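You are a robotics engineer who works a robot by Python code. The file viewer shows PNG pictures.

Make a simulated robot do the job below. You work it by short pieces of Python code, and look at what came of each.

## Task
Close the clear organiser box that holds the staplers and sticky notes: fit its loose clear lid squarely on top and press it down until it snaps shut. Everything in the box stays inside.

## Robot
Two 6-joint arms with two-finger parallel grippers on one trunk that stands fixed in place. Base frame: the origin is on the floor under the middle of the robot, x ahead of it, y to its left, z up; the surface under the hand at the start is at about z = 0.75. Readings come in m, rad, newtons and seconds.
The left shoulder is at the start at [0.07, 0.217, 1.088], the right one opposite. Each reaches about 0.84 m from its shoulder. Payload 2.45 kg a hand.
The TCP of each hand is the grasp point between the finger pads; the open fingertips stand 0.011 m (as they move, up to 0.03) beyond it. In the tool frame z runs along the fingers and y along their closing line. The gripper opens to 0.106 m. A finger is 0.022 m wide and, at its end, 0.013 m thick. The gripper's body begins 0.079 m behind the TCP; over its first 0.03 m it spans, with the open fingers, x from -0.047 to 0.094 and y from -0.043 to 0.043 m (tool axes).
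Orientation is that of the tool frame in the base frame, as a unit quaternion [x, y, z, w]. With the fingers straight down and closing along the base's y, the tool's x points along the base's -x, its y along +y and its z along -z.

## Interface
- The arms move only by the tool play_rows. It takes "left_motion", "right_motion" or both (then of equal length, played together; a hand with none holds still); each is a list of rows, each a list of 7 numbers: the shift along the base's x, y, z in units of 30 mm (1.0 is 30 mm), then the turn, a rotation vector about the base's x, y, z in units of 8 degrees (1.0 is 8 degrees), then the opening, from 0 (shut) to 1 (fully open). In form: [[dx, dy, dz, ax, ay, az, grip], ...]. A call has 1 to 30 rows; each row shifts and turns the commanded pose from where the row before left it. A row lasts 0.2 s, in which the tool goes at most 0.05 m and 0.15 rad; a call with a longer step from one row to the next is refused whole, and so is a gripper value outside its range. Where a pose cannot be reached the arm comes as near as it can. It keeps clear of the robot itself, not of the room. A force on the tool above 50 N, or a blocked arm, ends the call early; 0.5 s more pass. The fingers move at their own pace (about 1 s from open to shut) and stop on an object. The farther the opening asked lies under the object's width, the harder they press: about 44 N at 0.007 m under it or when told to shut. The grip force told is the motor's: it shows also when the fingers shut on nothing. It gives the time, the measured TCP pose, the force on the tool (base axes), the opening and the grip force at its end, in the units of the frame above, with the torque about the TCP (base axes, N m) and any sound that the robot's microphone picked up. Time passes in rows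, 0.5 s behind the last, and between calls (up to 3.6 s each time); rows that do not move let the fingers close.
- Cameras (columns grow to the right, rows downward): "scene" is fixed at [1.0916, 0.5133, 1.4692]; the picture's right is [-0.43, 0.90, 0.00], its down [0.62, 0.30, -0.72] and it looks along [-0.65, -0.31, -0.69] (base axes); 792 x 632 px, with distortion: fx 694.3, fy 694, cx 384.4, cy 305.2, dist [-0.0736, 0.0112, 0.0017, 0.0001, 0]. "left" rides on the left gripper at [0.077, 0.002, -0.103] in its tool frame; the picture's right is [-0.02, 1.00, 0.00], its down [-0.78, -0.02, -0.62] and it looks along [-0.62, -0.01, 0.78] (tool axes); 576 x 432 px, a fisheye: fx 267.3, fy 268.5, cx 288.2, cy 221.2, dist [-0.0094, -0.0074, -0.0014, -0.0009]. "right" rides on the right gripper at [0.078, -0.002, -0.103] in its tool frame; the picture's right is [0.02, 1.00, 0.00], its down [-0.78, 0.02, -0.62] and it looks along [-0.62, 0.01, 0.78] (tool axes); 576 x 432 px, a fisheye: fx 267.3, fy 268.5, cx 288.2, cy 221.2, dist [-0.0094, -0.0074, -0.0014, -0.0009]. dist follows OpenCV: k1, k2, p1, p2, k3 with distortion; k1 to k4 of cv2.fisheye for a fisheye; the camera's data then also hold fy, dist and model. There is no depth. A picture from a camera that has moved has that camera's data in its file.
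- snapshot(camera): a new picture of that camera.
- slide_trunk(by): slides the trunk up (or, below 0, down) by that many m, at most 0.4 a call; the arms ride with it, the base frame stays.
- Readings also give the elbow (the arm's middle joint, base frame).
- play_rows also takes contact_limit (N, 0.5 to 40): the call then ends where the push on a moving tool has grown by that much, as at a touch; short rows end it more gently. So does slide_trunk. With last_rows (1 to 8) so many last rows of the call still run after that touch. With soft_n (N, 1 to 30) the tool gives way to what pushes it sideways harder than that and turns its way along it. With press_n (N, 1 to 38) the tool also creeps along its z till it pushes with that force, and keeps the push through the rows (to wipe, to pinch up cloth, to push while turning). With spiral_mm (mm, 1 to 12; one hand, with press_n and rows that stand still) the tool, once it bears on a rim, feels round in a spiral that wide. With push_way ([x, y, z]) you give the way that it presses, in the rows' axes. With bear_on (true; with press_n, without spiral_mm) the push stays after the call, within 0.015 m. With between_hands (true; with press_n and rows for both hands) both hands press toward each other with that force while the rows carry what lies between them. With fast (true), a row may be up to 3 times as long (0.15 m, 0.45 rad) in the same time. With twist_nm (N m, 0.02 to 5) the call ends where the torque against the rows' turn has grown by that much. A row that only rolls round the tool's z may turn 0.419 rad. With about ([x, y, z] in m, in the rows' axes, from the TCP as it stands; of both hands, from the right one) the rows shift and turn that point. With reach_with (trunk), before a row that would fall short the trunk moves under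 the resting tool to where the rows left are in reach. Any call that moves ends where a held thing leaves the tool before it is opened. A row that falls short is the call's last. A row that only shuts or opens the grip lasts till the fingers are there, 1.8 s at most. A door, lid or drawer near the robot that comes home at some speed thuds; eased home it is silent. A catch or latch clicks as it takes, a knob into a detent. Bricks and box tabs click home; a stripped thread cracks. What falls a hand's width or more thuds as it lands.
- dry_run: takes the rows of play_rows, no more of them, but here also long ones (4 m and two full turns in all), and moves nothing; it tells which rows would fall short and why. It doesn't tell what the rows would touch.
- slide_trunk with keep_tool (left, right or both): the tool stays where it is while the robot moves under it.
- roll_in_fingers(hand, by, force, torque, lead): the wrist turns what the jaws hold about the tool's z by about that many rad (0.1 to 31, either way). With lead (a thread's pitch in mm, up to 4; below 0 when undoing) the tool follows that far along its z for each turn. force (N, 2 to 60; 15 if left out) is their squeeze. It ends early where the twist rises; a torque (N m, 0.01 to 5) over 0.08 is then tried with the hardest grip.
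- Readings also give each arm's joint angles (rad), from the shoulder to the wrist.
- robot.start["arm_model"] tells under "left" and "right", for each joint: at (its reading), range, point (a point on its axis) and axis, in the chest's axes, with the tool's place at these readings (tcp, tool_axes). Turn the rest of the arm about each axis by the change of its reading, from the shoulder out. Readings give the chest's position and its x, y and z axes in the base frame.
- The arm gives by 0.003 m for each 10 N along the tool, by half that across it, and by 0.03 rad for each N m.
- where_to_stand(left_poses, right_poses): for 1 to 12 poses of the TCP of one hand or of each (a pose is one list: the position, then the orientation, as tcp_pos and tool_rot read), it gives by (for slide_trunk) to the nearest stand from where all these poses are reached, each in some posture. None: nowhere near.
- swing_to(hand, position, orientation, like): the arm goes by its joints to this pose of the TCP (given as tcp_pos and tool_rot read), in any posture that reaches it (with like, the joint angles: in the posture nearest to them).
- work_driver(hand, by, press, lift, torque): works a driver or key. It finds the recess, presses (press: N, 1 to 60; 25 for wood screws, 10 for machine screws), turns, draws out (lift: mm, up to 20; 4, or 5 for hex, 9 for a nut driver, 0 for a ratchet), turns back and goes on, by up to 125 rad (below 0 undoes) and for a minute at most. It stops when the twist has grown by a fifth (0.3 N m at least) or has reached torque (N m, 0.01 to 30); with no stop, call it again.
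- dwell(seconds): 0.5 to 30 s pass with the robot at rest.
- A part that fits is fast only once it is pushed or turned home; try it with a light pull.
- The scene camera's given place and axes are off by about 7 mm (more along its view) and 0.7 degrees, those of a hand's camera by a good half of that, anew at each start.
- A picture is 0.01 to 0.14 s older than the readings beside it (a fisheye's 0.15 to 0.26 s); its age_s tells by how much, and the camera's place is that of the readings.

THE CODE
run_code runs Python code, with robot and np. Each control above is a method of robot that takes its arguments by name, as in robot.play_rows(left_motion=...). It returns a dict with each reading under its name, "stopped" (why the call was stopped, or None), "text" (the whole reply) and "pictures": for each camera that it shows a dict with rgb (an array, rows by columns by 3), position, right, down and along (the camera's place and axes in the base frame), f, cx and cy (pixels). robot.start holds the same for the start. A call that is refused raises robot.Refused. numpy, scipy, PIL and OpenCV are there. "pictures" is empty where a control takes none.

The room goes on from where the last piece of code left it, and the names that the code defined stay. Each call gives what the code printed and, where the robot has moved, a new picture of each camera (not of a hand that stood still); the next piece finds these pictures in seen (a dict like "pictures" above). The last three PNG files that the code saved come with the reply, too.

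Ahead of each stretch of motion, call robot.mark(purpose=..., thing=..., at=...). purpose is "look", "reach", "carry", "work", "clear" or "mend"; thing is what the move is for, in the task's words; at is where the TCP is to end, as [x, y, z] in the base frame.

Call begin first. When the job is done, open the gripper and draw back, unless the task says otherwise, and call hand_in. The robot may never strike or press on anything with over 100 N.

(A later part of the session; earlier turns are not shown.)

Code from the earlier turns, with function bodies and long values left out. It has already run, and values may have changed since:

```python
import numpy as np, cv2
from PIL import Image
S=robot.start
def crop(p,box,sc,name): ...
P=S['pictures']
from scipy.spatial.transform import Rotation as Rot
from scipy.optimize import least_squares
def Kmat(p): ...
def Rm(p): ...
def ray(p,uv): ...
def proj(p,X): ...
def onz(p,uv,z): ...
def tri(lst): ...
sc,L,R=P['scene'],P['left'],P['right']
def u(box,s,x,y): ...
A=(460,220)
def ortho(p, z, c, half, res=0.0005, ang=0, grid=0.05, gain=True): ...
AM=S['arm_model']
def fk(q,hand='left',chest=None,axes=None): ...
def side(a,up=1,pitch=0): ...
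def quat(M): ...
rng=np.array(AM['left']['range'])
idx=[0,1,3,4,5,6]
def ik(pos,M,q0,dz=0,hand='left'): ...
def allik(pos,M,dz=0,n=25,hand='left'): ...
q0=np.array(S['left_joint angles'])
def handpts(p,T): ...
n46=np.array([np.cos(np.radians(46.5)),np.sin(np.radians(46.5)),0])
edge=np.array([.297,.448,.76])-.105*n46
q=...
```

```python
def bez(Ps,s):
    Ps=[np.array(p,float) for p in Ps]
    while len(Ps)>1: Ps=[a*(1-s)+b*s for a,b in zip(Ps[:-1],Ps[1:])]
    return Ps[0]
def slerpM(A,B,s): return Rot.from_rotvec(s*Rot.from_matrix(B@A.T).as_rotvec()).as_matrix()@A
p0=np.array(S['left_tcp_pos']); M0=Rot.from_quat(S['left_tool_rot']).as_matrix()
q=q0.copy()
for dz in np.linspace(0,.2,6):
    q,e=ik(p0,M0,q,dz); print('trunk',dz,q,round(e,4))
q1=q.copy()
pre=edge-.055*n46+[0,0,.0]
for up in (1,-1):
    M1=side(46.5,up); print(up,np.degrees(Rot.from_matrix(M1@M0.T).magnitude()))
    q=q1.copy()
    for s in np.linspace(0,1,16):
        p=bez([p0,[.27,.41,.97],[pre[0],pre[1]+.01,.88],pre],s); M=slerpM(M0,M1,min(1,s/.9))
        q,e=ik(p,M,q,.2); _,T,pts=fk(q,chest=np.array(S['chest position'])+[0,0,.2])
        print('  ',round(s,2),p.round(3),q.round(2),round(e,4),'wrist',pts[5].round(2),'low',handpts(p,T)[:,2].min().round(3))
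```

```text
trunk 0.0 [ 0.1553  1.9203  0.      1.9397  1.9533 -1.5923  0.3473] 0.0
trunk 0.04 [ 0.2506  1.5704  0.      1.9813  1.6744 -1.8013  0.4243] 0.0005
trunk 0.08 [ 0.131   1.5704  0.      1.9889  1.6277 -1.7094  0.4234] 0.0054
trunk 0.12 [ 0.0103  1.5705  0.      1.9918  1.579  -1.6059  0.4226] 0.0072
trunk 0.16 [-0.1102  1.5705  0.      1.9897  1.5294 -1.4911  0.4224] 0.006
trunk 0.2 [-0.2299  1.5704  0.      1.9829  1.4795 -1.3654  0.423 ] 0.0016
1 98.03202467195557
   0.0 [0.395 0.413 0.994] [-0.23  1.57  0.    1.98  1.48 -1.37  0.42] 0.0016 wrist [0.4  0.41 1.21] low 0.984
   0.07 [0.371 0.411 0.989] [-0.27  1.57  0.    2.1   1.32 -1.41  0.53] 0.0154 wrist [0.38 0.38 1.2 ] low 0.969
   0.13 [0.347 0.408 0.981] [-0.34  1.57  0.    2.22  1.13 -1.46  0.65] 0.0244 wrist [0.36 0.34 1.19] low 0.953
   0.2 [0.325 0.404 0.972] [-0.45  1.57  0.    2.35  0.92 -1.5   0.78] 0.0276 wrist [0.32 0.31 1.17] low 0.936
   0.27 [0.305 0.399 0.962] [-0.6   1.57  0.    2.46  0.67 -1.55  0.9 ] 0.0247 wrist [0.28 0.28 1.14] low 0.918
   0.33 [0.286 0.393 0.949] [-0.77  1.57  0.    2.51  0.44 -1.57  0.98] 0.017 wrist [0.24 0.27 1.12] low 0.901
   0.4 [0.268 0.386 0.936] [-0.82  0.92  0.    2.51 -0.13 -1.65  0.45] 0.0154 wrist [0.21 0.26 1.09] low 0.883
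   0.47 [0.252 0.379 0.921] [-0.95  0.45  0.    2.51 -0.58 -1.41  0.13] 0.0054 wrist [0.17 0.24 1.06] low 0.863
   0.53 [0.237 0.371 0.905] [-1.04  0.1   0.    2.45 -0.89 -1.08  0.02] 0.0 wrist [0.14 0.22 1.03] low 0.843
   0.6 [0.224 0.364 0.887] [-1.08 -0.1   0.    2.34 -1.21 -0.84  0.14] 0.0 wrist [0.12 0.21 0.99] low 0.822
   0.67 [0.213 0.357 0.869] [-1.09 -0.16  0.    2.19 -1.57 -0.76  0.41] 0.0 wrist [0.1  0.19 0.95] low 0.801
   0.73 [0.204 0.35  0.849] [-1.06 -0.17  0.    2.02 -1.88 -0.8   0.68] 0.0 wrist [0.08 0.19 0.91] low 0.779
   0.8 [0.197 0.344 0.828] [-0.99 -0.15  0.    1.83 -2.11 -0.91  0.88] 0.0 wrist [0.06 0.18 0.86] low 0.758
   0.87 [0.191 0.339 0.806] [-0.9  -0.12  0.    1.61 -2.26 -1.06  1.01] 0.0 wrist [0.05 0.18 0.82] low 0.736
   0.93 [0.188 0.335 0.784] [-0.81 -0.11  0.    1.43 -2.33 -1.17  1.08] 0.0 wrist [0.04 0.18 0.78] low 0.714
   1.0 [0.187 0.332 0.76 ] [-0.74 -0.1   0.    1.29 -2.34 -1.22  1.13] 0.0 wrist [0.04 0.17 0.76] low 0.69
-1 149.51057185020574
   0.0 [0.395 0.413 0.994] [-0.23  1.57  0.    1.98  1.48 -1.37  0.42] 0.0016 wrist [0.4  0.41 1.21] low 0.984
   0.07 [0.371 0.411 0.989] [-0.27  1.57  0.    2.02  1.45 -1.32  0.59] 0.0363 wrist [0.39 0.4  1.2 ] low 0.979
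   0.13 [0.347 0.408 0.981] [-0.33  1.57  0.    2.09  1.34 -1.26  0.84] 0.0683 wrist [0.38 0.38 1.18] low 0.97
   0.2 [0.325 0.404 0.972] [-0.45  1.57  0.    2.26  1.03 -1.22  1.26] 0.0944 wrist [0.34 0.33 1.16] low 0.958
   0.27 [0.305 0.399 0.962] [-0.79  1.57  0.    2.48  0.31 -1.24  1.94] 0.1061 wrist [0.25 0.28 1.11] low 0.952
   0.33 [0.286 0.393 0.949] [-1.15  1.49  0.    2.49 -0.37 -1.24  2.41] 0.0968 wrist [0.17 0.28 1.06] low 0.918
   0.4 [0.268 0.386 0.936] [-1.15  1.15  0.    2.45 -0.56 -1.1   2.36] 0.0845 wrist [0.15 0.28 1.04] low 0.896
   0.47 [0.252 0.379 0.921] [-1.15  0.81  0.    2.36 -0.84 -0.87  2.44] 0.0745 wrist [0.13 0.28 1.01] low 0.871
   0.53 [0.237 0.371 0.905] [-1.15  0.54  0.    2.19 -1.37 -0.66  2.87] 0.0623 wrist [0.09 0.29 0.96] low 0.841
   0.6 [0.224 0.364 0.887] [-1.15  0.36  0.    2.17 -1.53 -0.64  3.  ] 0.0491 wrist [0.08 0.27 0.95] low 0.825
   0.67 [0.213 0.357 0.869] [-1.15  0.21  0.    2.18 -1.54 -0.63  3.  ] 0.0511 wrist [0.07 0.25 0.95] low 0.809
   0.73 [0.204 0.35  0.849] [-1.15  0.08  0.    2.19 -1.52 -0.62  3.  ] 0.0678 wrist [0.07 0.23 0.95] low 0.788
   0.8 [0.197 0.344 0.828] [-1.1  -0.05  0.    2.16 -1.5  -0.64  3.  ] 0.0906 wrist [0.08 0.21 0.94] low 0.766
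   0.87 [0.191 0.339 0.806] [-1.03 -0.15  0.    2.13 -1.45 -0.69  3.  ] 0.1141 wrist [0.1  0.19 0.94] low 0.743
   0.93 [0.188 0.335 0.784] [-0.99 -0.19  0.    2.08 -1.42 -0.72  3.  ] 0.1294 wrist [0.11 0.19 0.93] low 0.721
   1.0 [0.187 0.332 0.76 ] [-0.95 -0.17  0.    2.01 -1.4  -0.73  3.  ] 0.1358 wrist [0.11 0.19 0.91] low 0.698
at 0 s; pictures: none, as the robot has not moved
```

```python
for z in (.9,1.0,1.05,1.1,1.15): print(z,proj(sc,[.2835,.656,z]),proj(L,[.2835,.656,z]))
pn=np.array([.69,-.72,0]); pp=np.array([.2835,.656,0])
ch2=np.array(S['chest position'])+[0,0,.2]
def hp(p,T):
    loc=np.array([[x,y,z] for x in(-.047,.11) for y in(-.045,.045) for z in(-.079,-.14)]+[[0,.07,.01],[0,-.07,.01]])
    return p+loc@T.T
for pos,pit,yaw in (((.22,.36,.90),25,46.5),((.24,.37,.92),35,46.5),((.2,.345,.86),15,46.5),((.26,.36,.92),40,40),((.25,.34,.92),35,35),((.22,.35,.88),25,40)):
    M=side(yaw,1,pit)
    q,e=ik(np.array(pos),M,[-1,0,0,2.2,-1.3,-.8,.2],.2)
    print(pos,pit,q.round(2),round(e,4))
    for s in np.linspace(0,1,9):
        p,T,pts=fk(q0+(q-q0)*s,chest=ch2); h=hp(p,T)
        print('     ',p.round(3),'panel',((h-pp)@pn).min().round(3),'low',h[:,2].min().round(3),'elb',pts[3].round(2))
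```

```text
0.9 [[753.5713 265.571 ]] [[537.7921  61.8882]]
1.0 [[783.1245 202.0149]] [[608.7842  99.5498]]
1.05 [[799.4912 166.3616]] [[641.1753 132.9811]]
1.1 [[817.0467 127.7543]] [[656.5308 176.8851]]
1.15 [[835.9008  85.8734]] [[638.9271 224.4917]]
(0.22, 0.36, 0.9) 25 [-1.15 -0.04  0.    2.32 -1.38 -0.74  0.12] 0.0093
      [0.392 0.411 1.198] panel 0.143 low 1.188 elb [0.08 0.5  1.39]
      [0.424 0.429 1.095] panel 0.149 low 1.077 elb [0.1  0.51 1.31]
      [0.437 0.429 1.003] panel 0.151 low 0.978 elb [0.09 0.51 1.24]
      [0.431 0.416 0.929] panel 0.148 low 0.898 elb [0.06 0.49 1.17]
      [0.409 0.399 0.879] panel 0.139 low 0.841 elb [0.01 0.46 1.12]
      [0.372 0.383 0.854] panel 0.124 low 0.808 elb [-0.05  0.41  1.09]
      [0.326 0.373 0.852] panel 0.104 low 0.797 elb [-0.11  0.35  1.08]
      [0.276 0.366 0.868] panel 0.085 low 0.805 elb [-0.16  0.28  1.1 ]
      [0.227 0.36  0.896] panel 0.069 low 0.829 elb [-0.19  0.21  1.14]
(0.24, 0.37, 0.92) 35 [-1.15  0.4   0.    2.51 -0.84 -1.09 -0.04] 0.0038
      [0.392 0.411 1.198] panel 0.143 low 1.188 elb [0.08 0.5  1.39]
      [0.406 0.423 1.104] panel 0.144 low 1.086 elb [0.1  0.51 1.33]
      [0.407 0.421 1.02 ] panel 0.144 low 0.995 elb [0.1  0.51 1.27]
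      [0.396 0.408 0.951] panel 0.142 low 0.921 elb [0.08 0.51 1.21]
      [0.375 0.389 0.903] panel 0.138 low 0.867 elb [0.04 0.49 1.17]
      [0.348 0.371 0.876] panel 0.127 low 0.834 elb [-0.01  0.46  1.13]
      [0.315 0.361 0.872] panel 0.111 low 0.822 elb [-0.07  0.42  1.12]
      [0.28  0.361 0.887] panel 0.093 low 0.83 elb [-0.12  0.38  1.13]
      [0.242 0.369 0.919] panel 0.072 low 0.856 elb [-0.17  0.33  1.15]
(0.2, 0.345, 0.86) 15 [-1.12 -0.14  0.    2.05 -1.98 -0.75  0.67] 0.0
      [0.392 0.411 1.198] panel 0.143 low 1.188 elb [0.08 0.5  1.39]
      [0.434 0.452 1.097] panel 0.145 low 1.076 elb [0.1  0.51 1.31]
      [0.452 0.476 1.005] panel 0.141 low 0.975 elb [0.09 0.51 1.23]
      [0.445 0.485 0.929] panel 0.129 low 0.891 elb [0.06 0.49 1.16]
      [0.413 0.481 0.876] panel 0.11 low 0.829 elb [0.01 0.45 1.11]
      [0.363 0.464 0.846] panel 0.086 low 0.792 elb [-0.05  0.39  1.08]
      [0.304 0.435 0.84 ] panel 0.065 low 0.778 elb [-0.11  0.32  1.07]
      [0.248 0.395 0.848] panel 0.054 low 0.78 elb [-0.16  0.25  1.09]
      [0.2   0.345 0.86 ] panel 0.06 low 0.79 elb [-0.18  0.18  1.13]
(0.26, 0.36, 0.92) 40 [-1.14  0.71  0.    2.51 -0.66 -1.17  0.05] 0.0079
      [0.392 0.411 1.198] panel 0.143 low 1.188 elb [0.08 0.5  1.39]
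      [0.402 0.427 1.112] panel 0.141 low 1.092 elb [0.1  0.51 1.34]
      [0.401 0.431 1.034] panel 0.138 low 1.008 elb [0.1  0.51 1.29]
      [0.391 0.424 0.97 ] panel 0.134 low 0.938 elb [0.09 0.51 1.24]
      [0.372 0.409 0.922] panel 0.129 low 0.884 elb [0.06 0.5  1.2 ]
      [0.348 0.391 0.892] panel 0.122 low 0.849 elb [0.02 0.49 1.17]
      [0.32  0.375 0.881] panel 0.111 low 0.832 elb [-0.03  0.47  1.16]
      [0.291 0.365 0.889] panel 0.097 low 0.834 elb [-0.08  0.44  1.15]
      [0.262 0.361 0.914] panel 0.079 low 0.853 elb [-0.12  0.41  1.17]
(0.25, 0.34, 0.92) 35 [-1.15  0.24  0.    2.51 -0.85 -0.86 -0.28] 0.0129
      [0.392 0.411 1.198] panel 0.143 low 1.188 elb [0.08 0.5  1.39]
      [0.412 0.417 1.1  ] panel 0.148 low 1.084 elb [0.1  0.51 1.32]
      [0.417 0.406 1.012] panel 0.153 low 0.991 elb [0.09 0.51 1.26]
      [0.408 0.384 0.942] panel 0.154 low 0.916 elb [0.07 0.5  1.2 ]
      [0.389 0.357 0.895] panel 0.152 low 0.863 elb [0.03 0.48 1.15]
      [0.363 0.336 0.872] panel 0.144 low 0.832 elb [-0.02  0.44  1.12]
      [0.332 0.325 0.87 ] panel 0.13 low 0.822 elb [-0.08  0.4   1.1 ]
      [0.297 0.326 0.886] panel 0.113 low 0.83 elb [-0.14  0.34  1.11]
      [0.26  0.338 0.917] panel 0.087 low 0.854 elb [-0.18  0.29  1.14]
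(0.22, 0.35, 0.88) 25 [-1.15  0.01  0.    2.24 -1.49 -0.66  0.24] 0.0121
      [0.392 0.411 1.198] panel 0.143 low 1.188 elb [0.08 0.5  1.39]
      [0.428 0.435 1.097] panel 0.148 low 1.079 elb [0.1  0.51 1.32]
      [0.444 0.442 1.006] panel 0.149 low 0.98 elb [0.09 0.51 1.24]
      [0.44  0.435 0.931] panel 0.143 low 0.898 elb [0.06 0.49 1.17]
      [0.417 0.422 0.879] panel 0.132 low 0.839 elb [0.02 0.46 1.12]
      [0.379 0.405 0.851] panel 0.115 low 0.803 elb [-0.04  0.41  1.09]
      [0.33  0.389 0.845] panel 0.095 low 0.788 elb [-0.1   0.35  1.09]
      [0.278 0.37  0.856] panel 0.078 low 0.791 elb [-0.15  0.29  1.1 ]
      [0.228 0.35  0.875] panel 0.067 low 0.807 elb [-0.19  0.22  1.14]
at 0 s; pictures: none, as the robot has not moved
```

```python
robot.mark(purpose='reach',thing='clear lid',at=[0.228,0.375,0.76])
r=robot.slide_trunk(by=0.25); print(r['text'])
ch=np.array(r['chest position']); 
for pos,pit,yaw in (((.24,.37,.94),28,46.5),((.25,.38,.95),30,46.5),((.24,.37,.93),25,46.5)):
    M=side(yaw,1,pit)
    q,e=ik(np.array(pos),M,[-1,0,0,2.2,-1.3,-.8,.2],ch[2]-S['chest position'][2])
    print(pos,pit,q.round(2),round(e,4))
    for s in np.linspace(0,1,9):
        p,T,pts=fk(q0+(q-q0)*s,chest=ch); h=hp(p,T)
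        print('     ',p.round(3),'panel',((h-pp)@pn).min().round(3),'low',h[:,2].min().round(3),'elb',pts[3].round(2))
```

```text
clock: 3.6
left_tcp_pos: [0.3962, 0.4126, 1.2444]
left_tool_rot: [0.0, 1.0, -0.001, -0.001]
left_wrist_force: [-0.1, -0.1, -0.4]
left_torque: [0.04, -0.01, 0.02]
left_grip_width: 0.1064
left_grasp_force: 0.1
left_joint angles: [0.183, 1.895, 0.0, 1.955, 1.939, -1.621, 0.365]
left_elbow: [0.0819, 0.4978, 1.4382]
right_tcp_pos: [0.6073, 0.0121, 1.3449]
right_tool_rot: [-0.001, 1.0, -0.001, -0.001]
right_wrist_force: [-0.1, -0.1, -0.5]
right_torque: [0.01, 0.0, 0.0]
right_grip_width: 0.1059
right_grasp_force: 0.1
right_joint angles: [1.948, -0.374, 0.0, 0.04, 0.145, -1.96, 0.403]
right_elbow: [0.3157, -0.1089, 1.4645]
trunk travel left (down, up): [-0.81, 0.13]
chest position: [0.0032, 0.0029, 1.3377]
chest axes: [[1.0, 0.0, -0.0033], [0.0, 1.0, -0.0018], [0.0033, 0.0018, 1.0]]
(0.24, 0.37, 0.94) 28 [-1.12  0.15  0.    2.33 -1.16 -0.84  0.06] 0.0
      [0.392 0.412 1.248] panel 0.142 low 1.238 elb [0.08 0.5  1.44]
      [0.42  0.43  1.151] panel 0.146 low 1.133 elb [0.1  0.51 1.37]
      [0.431 0.431 1.063] panel 0.148 low 1.038 elb [0.09 0.51 1.3 ]
      [0.426 0.421 0.99 ] panel 0.145 low 0.959 elb [0.07 0.5  1.24]
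      [0.406 0.406 0.938] panel 0.136 low 0.901 elb [0.03 0.47 1.19]
      [0.374 0.391 0.909] panel 0.122 low 0.864 elb [-0.03  0.43  1.15]
      [0.333 0.38  0.902] panel 0.104 low 0.849 elb [-0.09  0.38  1.14]
      [0.287 0.374 0.914] panel 0.085 low 0.853 elb [-0.14  0.32  1.15]
      [0.24  0.371 0.94 ] panel 0.068 low 0.873 elb [-0.18  0.26  1.18]
(0.25, 0.38, 0.95) 30 [-1.11  0.33  0.    2.38 -0.99 -0.98  0.04] 0.0
      [0.392 0.412 1.248] panel 0.142 low 1.238 elb [0.08 0.5  1.44]
      [0.414 0.429 1.155] panel 0.144 low 1.137 elb [0.1  0.51 1.38]
      [0.422 0.432 1.071] panel 0.144 low 1.046 elb [0.1  0.51 1.31]
      [0.415 0.424 1.001] panel 0.141 low 0.97 elb [0.08 0.5  1.26]
      [0.397 0.41  0.951] panel 0.134 low 0.912 elb [0.04 0.48 1.21]
      [0.369 0.396 0.921] panel 0.122 low 0.875 elb [-0.01  0.45  1.17]
      [0.333 0.386 0.912] panel 0.105 low 0.86 elb [-0.07  0.41  1.16]
      [0.293 0.381 0.923] panel 0.087 low 0.863 elb [-0.12  0.37  1.16]
      [0.25  0.381 0.95 ] panel 0.068 low 0.884 elb [-0.17  0.31  1.19]
(0.24, 0.37, 0.93) 25 [-1.09  0.09  0.    2.26 -1.3  -0.79  0.15] 0.0
      [0.392 0.412 1.248] panel 0.142 low 1.238 elb [0.08 0.5  1.44]
      [0.424 0.434 1.151] panel 0.146 low 1.133 elb [0.1  0.51 1.37]
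      [0.439 0.44  1.063] panel 0.148 low 1.037 elb [0.09 0.51 1.3 ]
      [0.436 0.434 0.99 ] panel 0.143 low 0.958 elb [0.07 0.5  1.23]
      [0.416 0.421 0.937] panel 0.134 low 0.898 elb [0.03 0.47 1.18]
      [0.382 0.407 0.907] panel 0.119 low 0.86 elb [-0.03  0.42  1.15]
      [0.338 0.395 0.899] panel 0.1 low 0.843 elb [-0.09  0.37  1.14]
      [0.289 0.383 0.908] panel 0.082 low 0.845 elb [-0.14  0.31  1.15]
      [0.24  0.371 0.93 ] panel 0.069 low 0.862 elb [-0.18  0.24  1.18]
at 4 s; pictures: scene, right, left
```

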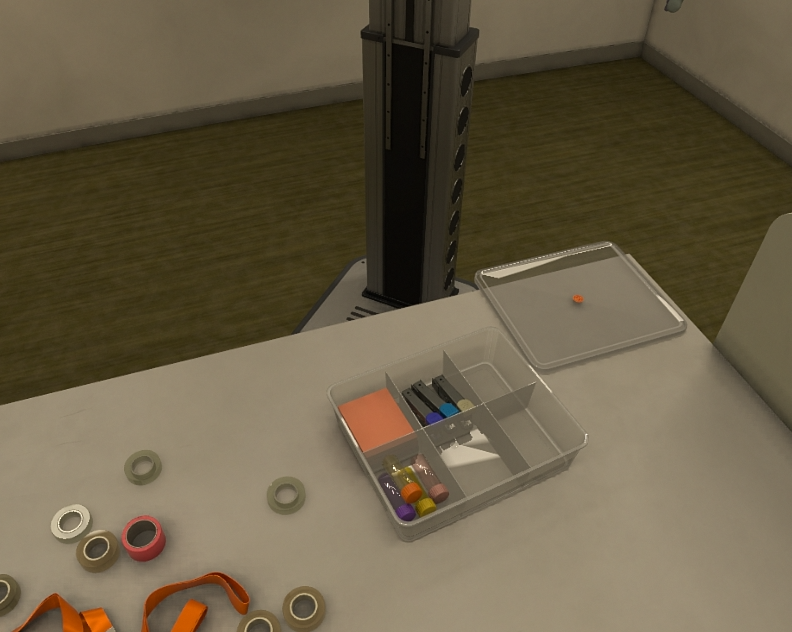

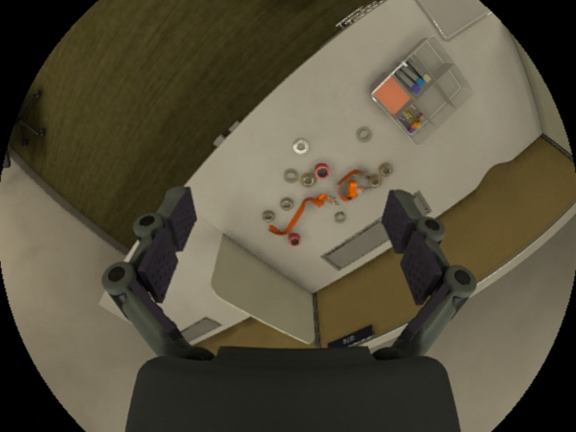

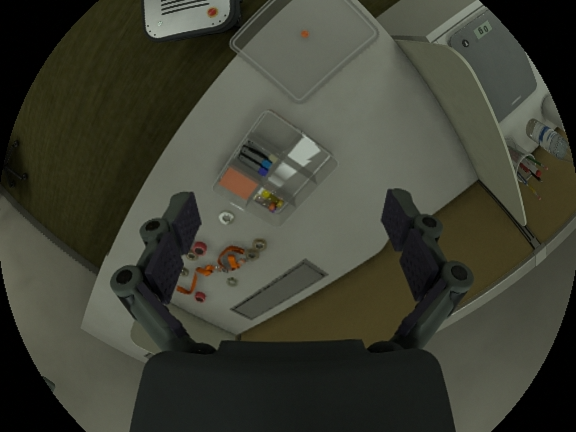

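```python
P1={k:dict(v) for k,v in seen.items()}; r1=r
DZ=.25
pw=np.array([.24,.37,.93]); Mw=side(46.5,1,25)
qw,e=ik(pw,Mw,[-1,0,0,2.2,-1.3,-.8,.2],DZ)
q=qw.copy(); pre=edge-.05*n46
ok=True
for s in np.linspace(0,1,9):
    p=bez([pw,[.205,.345,.86],pre],s); M=slerpM(Mw,side(46.5),min(1,s/.85))
    q,e=ik(p,M,q,DZ); print(p.round(3),q.round(2),round(e,4)); ok&=e<1e-3
if ok:
    r=robot.swing_to(hand='left',position=list(pw),orientation=list(quat(Mw)),like=list(qw)); print(r['text'])
```

```text
[0.24 0.37 0.93] [-1.09  0.09  0.    2.26 -1.3  -0.79  0.15] 0.0
[0.232 0.364 0.912] [-1.07  0.    0.    2.15 -1.54 -0.74  0.33] 0.0
[0.224 0.358 0.893] [-1.04 -0.05  0.    2.02 -1.77 -0.75  0.53] 0.0
[0.217 0.353 0.873] [-0.99 -0.07  0.    1.89 -1.96 -0.81  0.71] 0.0
[0.21  0.349 0.852] [-0.92 -0.08  0.    1.73 -2.1  -0.9   0.85] 0.0
[0.204 0.345 0.831] [-0.85 -0.09  0.    1.56 -2.21 -1.01  0.97] 0.0
[0.199 0.341 0.808] [-0.75 -0.08  0.    1.36 -2.28 -1.13  1.08] 0.0
[0.194 0.338 0.785] [-0.64 -0.08  0.    1.13 -2.33 -1.26  1.17] 0.0
[0.19  0.336 0.76 ] [-0.54 -0.08  0.    0.94 -2.34 -1.33  1.24] 0.0
clock: 8.3
left_tcp_pos: [0.2395, 0.3711, 0.9295]
left_tool_rot: [0.311, 0.785, 0.497, 0.197]
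left_wrist_force: [0.0, -0.2, -0.3]
left_torque: [0.0, 0.01, 0.0]
left_grip_width: 0.1064
left_grasp_force: 0.0
left_joint angles: [-1.098, 0.087, 0.0, 2.264, -1.299, -0.796, 0.152]
left_elbow: [-0.1795, 0.2431, 1.1755]
right_tcp_pos: [0.6053, 0.0117, 1.3445]
right_tool_rot: [0.0, 1.0, -0.001, -0.001]
right_wrist_force: [-1.0, 0.4, -0.1]
right_torque: [0.0, -0.02, -0.01]
right_grip_width: 0.1059
right_grasp_force: 0.1
right_joint angles: [1.943, -0.374, 0.0, 0.047, 0.143, -1.962, 0.405]
right_elbow: [0.318, -0.1083, 1.4689]
trunk travel left (down, up): [-0.81, 0.13]
chest position: [0.0023, 0.0012, 1.3384]
chest axes: [[1.0, 0.0, -0.0018], [0.0, 1.0, -0.0009], [0.0018, 0.0009, 1.0]]
at 8 s; pictures: scene, left
```

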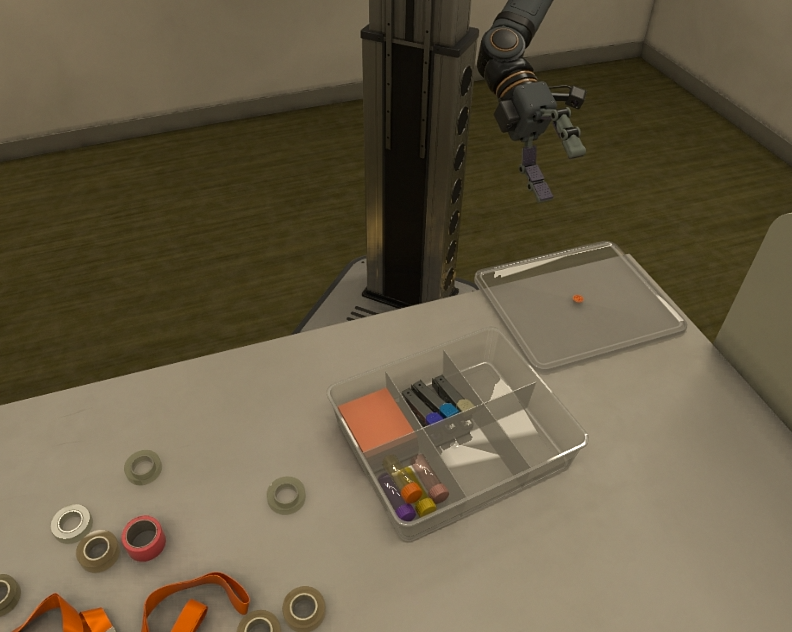

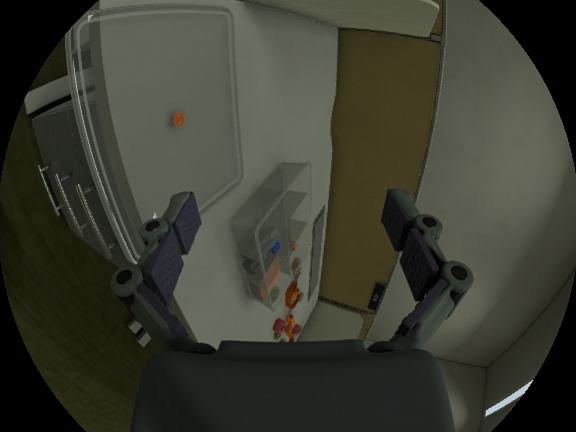

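```python
P2={k:dict(v) for k,v in seen.items()}; r2=r
def badge(p,guess,w=14):
    x0,y0=int(guess[0])-w,int(guess[1])-w
    im=p['rgb'][max(y0,0):y0+2*w,x0:x0+2*w].astype(float); y0=max(y0,0)
    s=im[...,0]-im[...,2]; s=s-np.median(s); s=np.clip(s/np.percentile(s,99),0,1); s[s<.2]=0
    yy,xx=np.mgrid[:s.shape[0],:s.shape[1]]
    return (x0+(s*xx).sum()/s.sum(),y0+(s*yy).sum()/s.sum())
obs=[(P['left'],badge(P['left'],(315,27))),(P1['left'],badge(P1['left'],(305,35))),(P2['left'],badge(P2['left'],(179,119)))]
print([o[1] for o in obs],tri(obs)); bs=badge(sc,(578,299)); print(bs,tri(obs+[(sc,bs)]))
def view(p,box,s,name,rot=0,g=True):
    im=np.array(Image.fromarray(p['rgb']).crop(box).resize((int((box[2]-box[0])*s),int((box[3]-box[1])*s)),Image.BICUBIC))
    if g:
        lo,hi=np.percentile(im,[1,99.3]); im=np.clip((im.astype(float)-lo)/(hi-lo)*250,0,255).astype('u1')
    Image.fromarray(np.ascontiguousarray(np.rot90(im,rot))).save(name)
view(P2['left'],(50,0,330,310),5,'a.png',1)
Image.fromarray(np.hstack([ortho(k,.764,(.297,.448),(.14,.16),res=0.0004,ang=np.radians(46.5)) for k in (P2['left'],P['left'])])).save('b.png')
view(P2['left'],(55,0,135,110),12,'c.png',1)
```

```text
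[(np.float64(314.9687242798354), np.float64(27.248559670781887)), (np.float64(304.46078713013503), np.float64(33.501580005745474)), (np.float64(178.5697384806974), np.float64(118.733499377335))] (array([0.2978, 0.4464, 0.7577]), [array([0.2, 0.4]), array([-0.7,  0. ]), array([ 0.2, -1.3])])
(np.float64(577.7384412153236), np.float64(298.02658520475563)) (array([0.2959, 0.4469, 0.7647]), [array([ 1.2, -1.5]), array([-0.3, -1. ]), array([ 3.8, -2.5]), array([-3.8,  1.7])])
at 8 s; pictures: a.png, b.png, c.png
```

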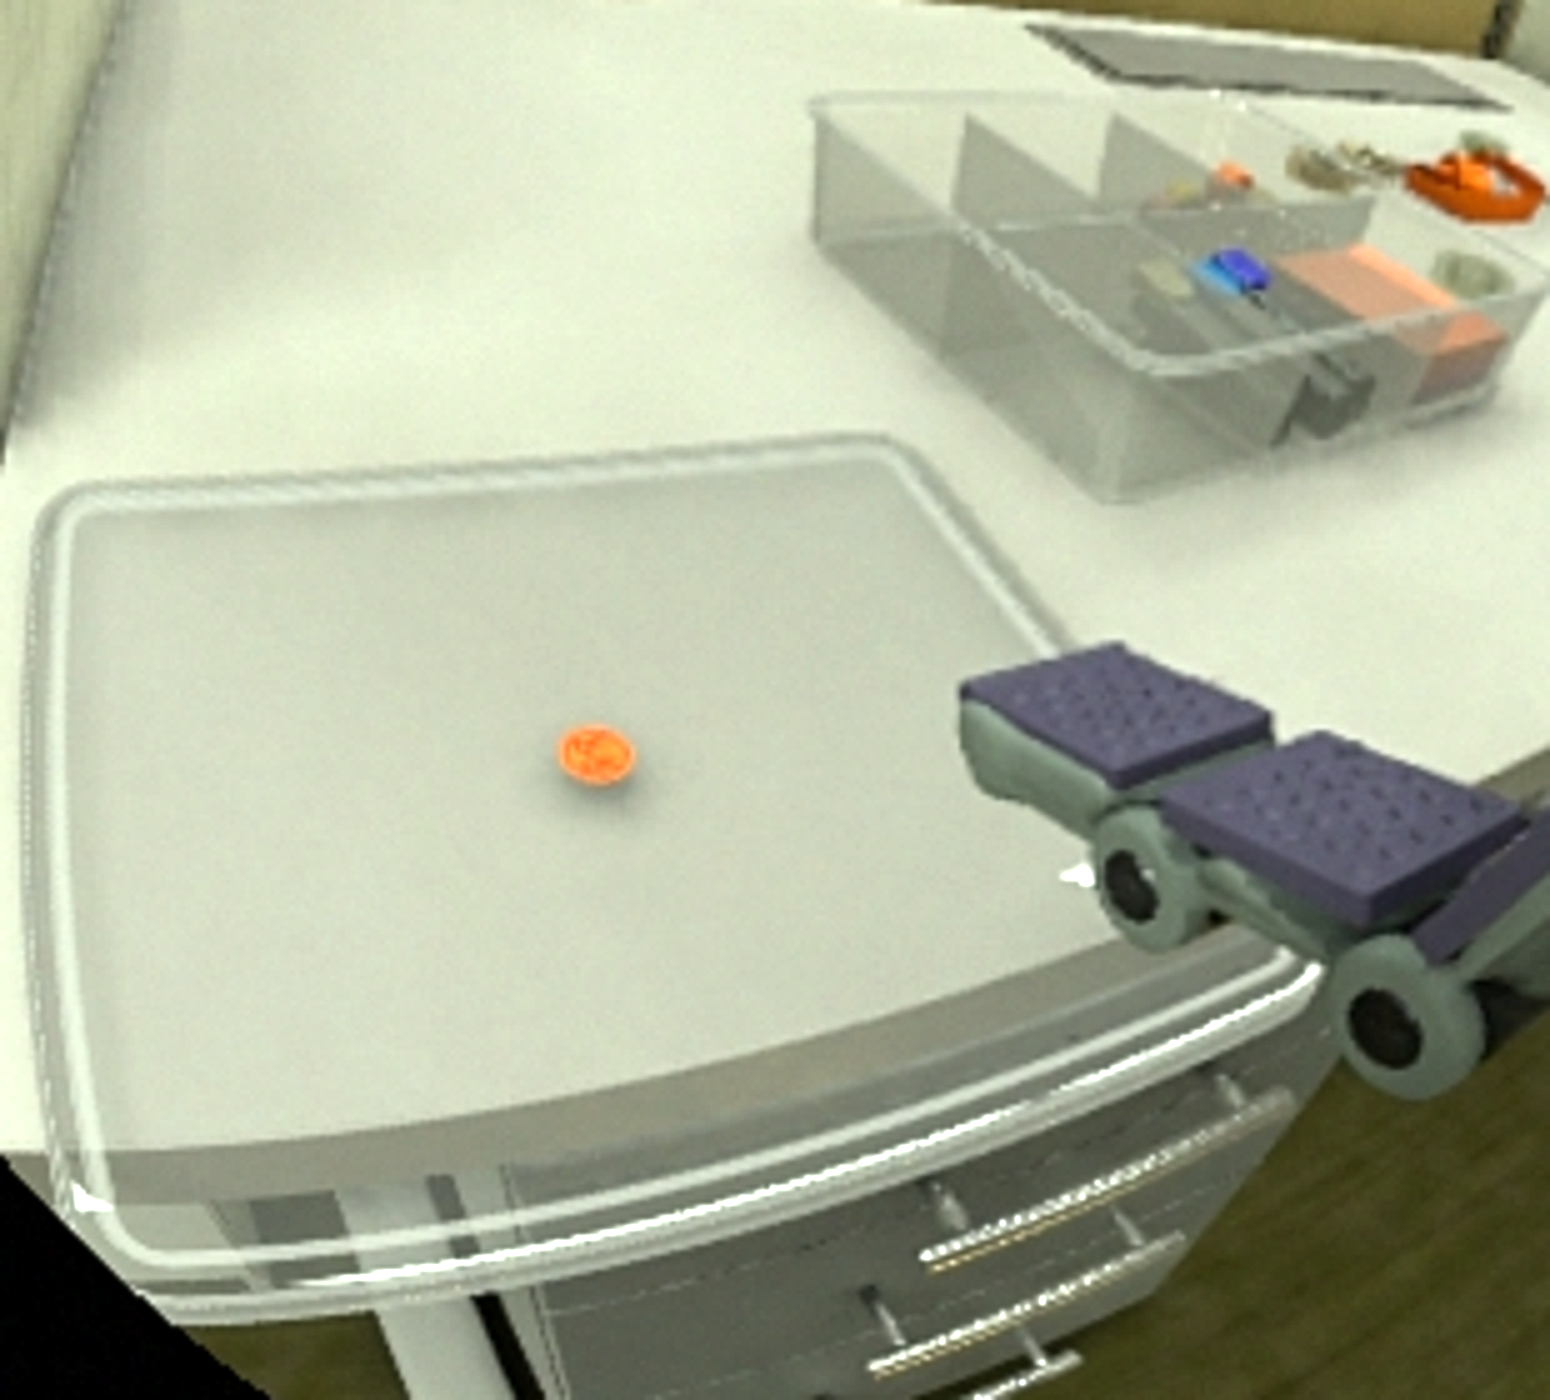

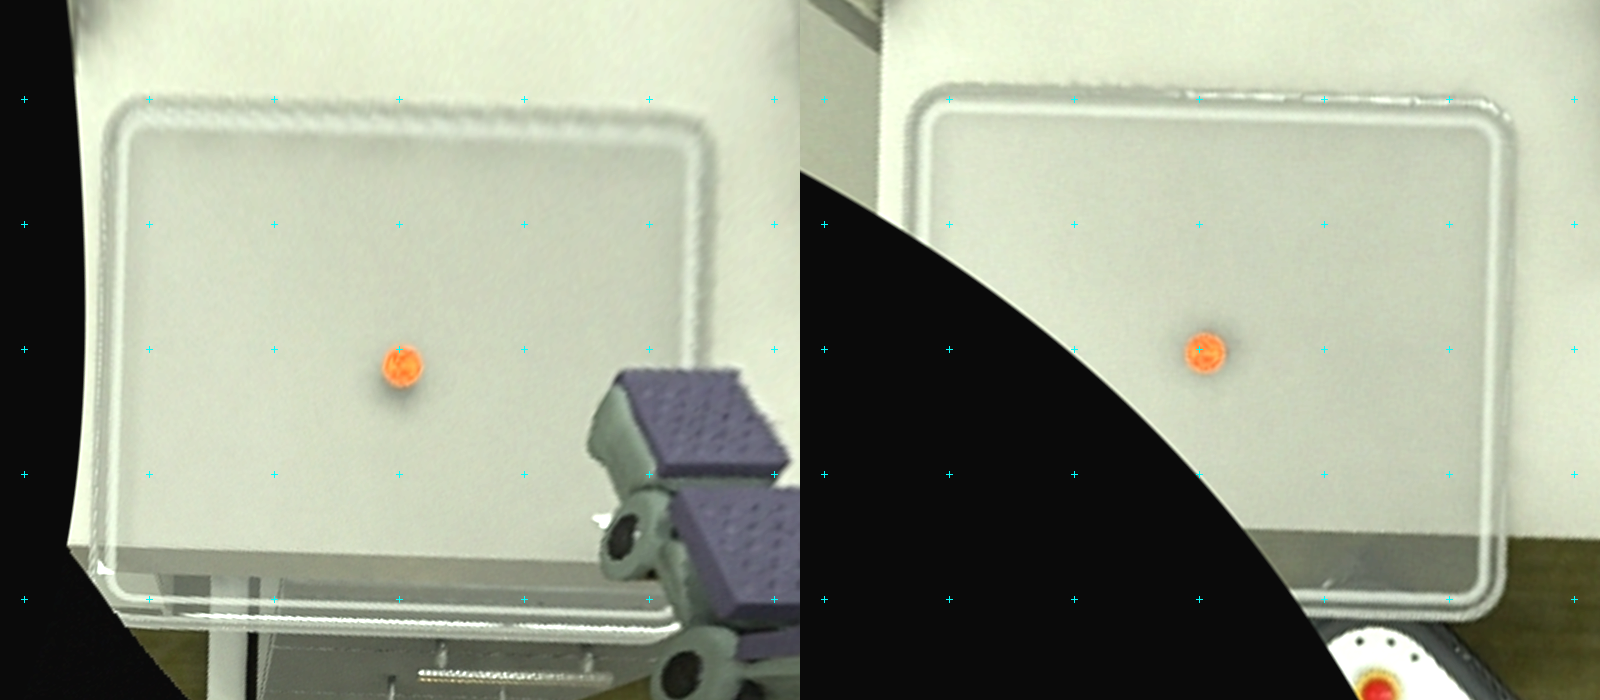

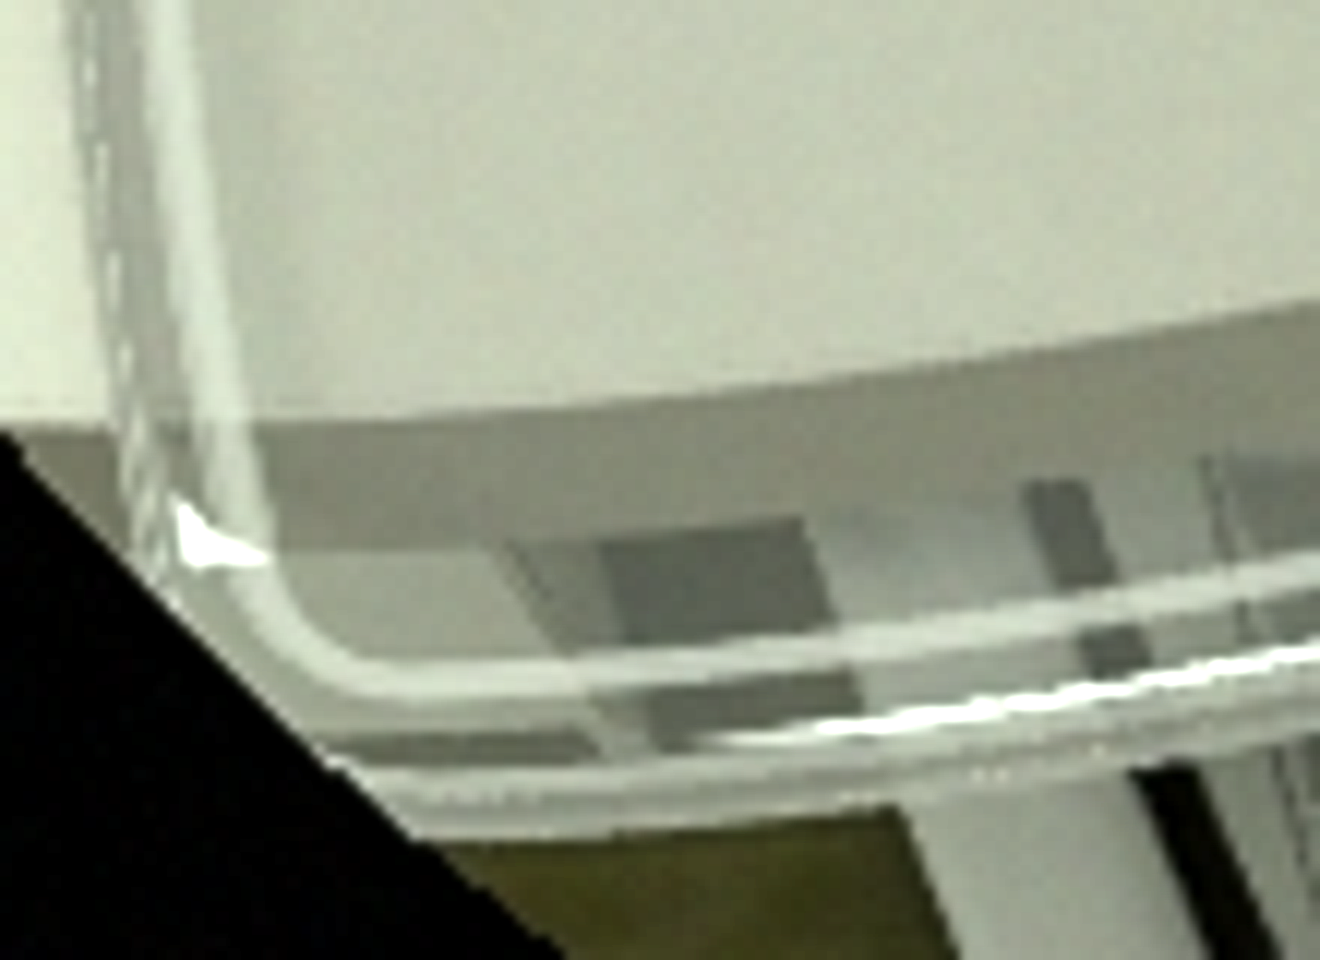

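```python
def pose(r): return np.array(r['left_tcp_pos']),Rot.from_quat(r['left_tool_rot']).as_matrix()
def rows_from(p,M,lst):
    out=[]
    for pn_,Mn,g in lst:
        out.append(list(np.r_[(pn_-p)/.03,np.degrees(Rot.from_matrix(Mn@M.T).as_rotvec())/8,g])); p,M=pn_,Mn
    return [[float(v) for v in x] for x in out]
def ease(s): return .35*s+.65*(3*s*s-2*s**3)
def brief(r):
    print({k:r[k] for k in r if k in('stopped','clock') or (k.startswith('left') and 'elbow' not in k)})
    for l in r['text'].split('\n'):
        if not l.startswith(('left_','right_','clock','trunk','chest')): print('>>',l)
def nv(a): a=np.radians(a); return np.array([np.cos(a),np.sin(a),0])
def tv(a): a=np.radians(a); return np.array([-np.sin(a),np.cos(a),0])
aL=45.2
edge=np.array([.2975,.4465,.757])-.1035*nv(aL)
pre=edge-.055*nv(aL)
p,M=pose(r); N=12
lst=[]
for i in range(1,N+1):
    s=ease(i/N); lst.append((bez([p,[.2,.342,.87],[pre[0],pre[1],.82],pre],s),slerpM(M,side(aL),min(1,s/.85)),1-.58*min(1,i/8)))
rows=rows_from(p,M,lst)
d=robot.dry_run(left_motion=rows); print(d['text'])
for x in lst: print(x[0].round(3),round(x[2],2))
```

```text
every row is in reach
[0.235 0.368 0.922] 0.93
[0.228 0.363 0.911] 0.85
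[0.22  0.357 0.897] 0.78
[0.212 0.351 0.88 ] 0.71
[0.204 0.346 0.863] 0.64
[0.198 0.342 0.845] 0.57
[0.193 0.338 0.826] 0.49
[0.19  0.336 0.808] 0.42
[0.187 0.335 0.791] 0.42
[0.186 0.334 0.777] 0.42
[0.186 0.334 0.765] 0.42
[0.186 0.334 0.757] 0.42
at 8 s; pictures: scene
```

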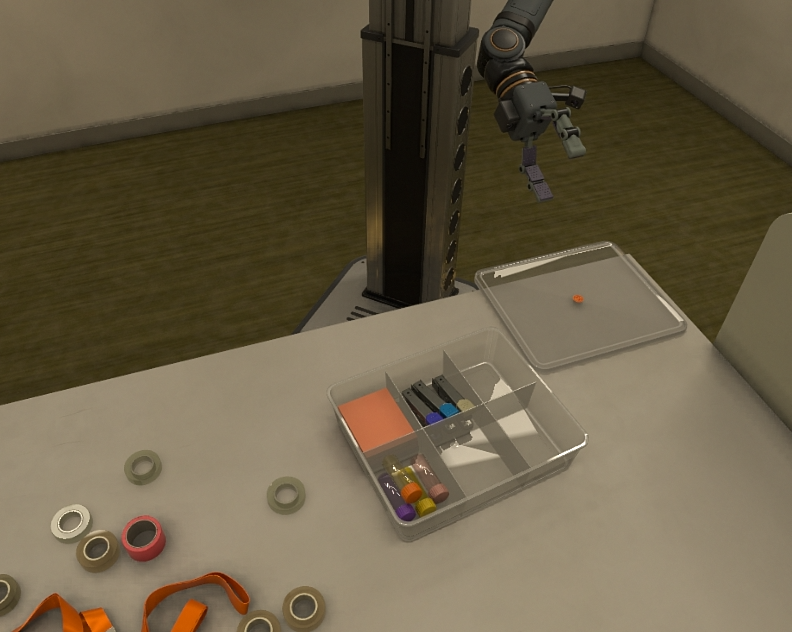

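```python
robot.mark(purpose='reach',thing='clear lid',at=[float(v) for v in edge])
r=robot.play_rows(left_motion=rows[:7]); brief(r); r3=r; P3=r['pictures']
if not r['stopped']:
    r=robot.play_rows(left_motion=rows[7:]); brief(r); r4=r; P4=r['pictures']
view(P3['left'],(130,0,400,345),4,'a.png',1)
view(P4['left'],(190,0,390,345),5,'b.png',1)
```

```text
{'stopped': None, 'clock': 10.2, 'left_tcp_pos': [0.1935, 0.3344, 0.8272], 'left_tool_rot': [0.282, 0.692, 0.615, 0.252], 'left_wrist_force': [0.4, 0.8, -0.2], 'left_torque': [0.01, 0.0, 0.02], 'left_grip_width': 0.0522, 'left_grasp_force': 0.1, 'left_joint angles': [-0.866, -0.106, 0.0, 1.536, -2.265, -1.023, 1.025], "left joints allow a turn about the tool's z of": [4.014, -1.92]}
>> left joints allow a turn about the tool's z of: [4.014, -1.92]
{'stopped': None, 'clock': 11.8, 'left_tcp_pos': [0.1867, 0.3315, 0.7579], 'left_tool_rot': [0.27, 0.652, 0.655, 0.271], 'left_wrist_force': [-0.1, -0.1, -0.4], 'left_torque': [-0.01, -0.01, 0.0], 'left_grip_width': 0.0447, 'left_grasp_force': 0.1, 'left_joint angles': [-0.538, -0.075, 0.0, 0.904, -2.375, -1.353, 1.272], "left joints allow a turn about the tool's z of": [4.189, -1.745]}
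>> left joints allow a turn about the tool's z of: [4.189, -1.745]
Traceback (most recent call last):
  File "code12", line 6, in <module>
    view(P3['left'],(130,0,400,345),4,'a.png',1)
         ~~^^^^^^^^
KeyError: 'left'
at 12 s; pictures: scene, left
```

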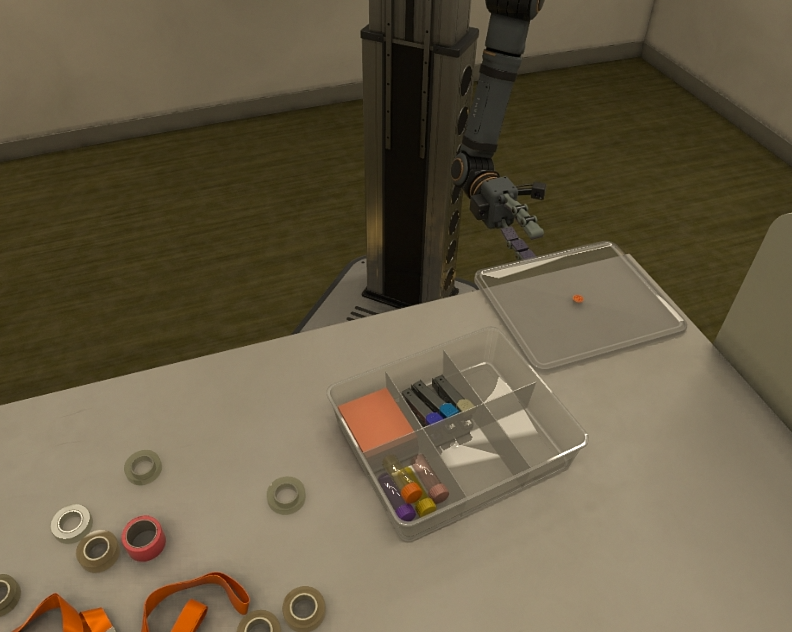

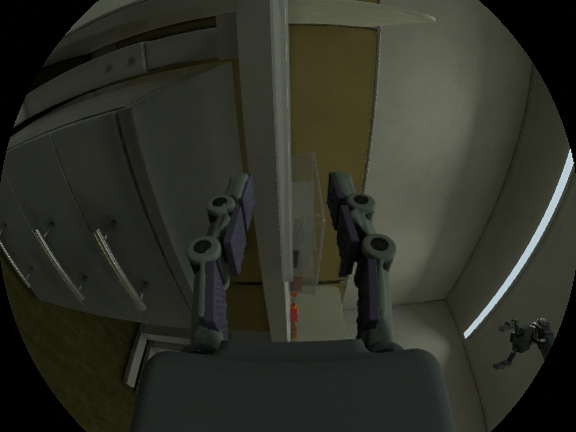

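```python
P4={k:dict(v) for k,v in seen.items()}
print({a:b for a,b in P4['left'].items() if a!='rgb'})
view(P4['left'],(220,0,370,345),5,'a.png',1)
view(P4['left'],(260,140,335,310),10,'b.png',1)
view(P4['scene'],(450,150,650,310),6,'c.png',0)
```

```text
{'position': array([0.0589, 0.3141, 0.7601]), 'right': array([ 0.0128, -0.0192,  0.9997]), 'down': array([ 0.1133, -0.9934, -0.0205]), 'along': array([ 0.9935,  0.1136, -0.0105]), 'f': 267.3, 'cx': 288.2, 'cy': 221.2, 'fy': 268.5, 'dist': array([-0.0094, -0.0074, -0.0014, -0.0009]), 'model': 'fisheye', 'age_s': 0.183}
at 12 s; pictures: a.png, b.png, c.png
```

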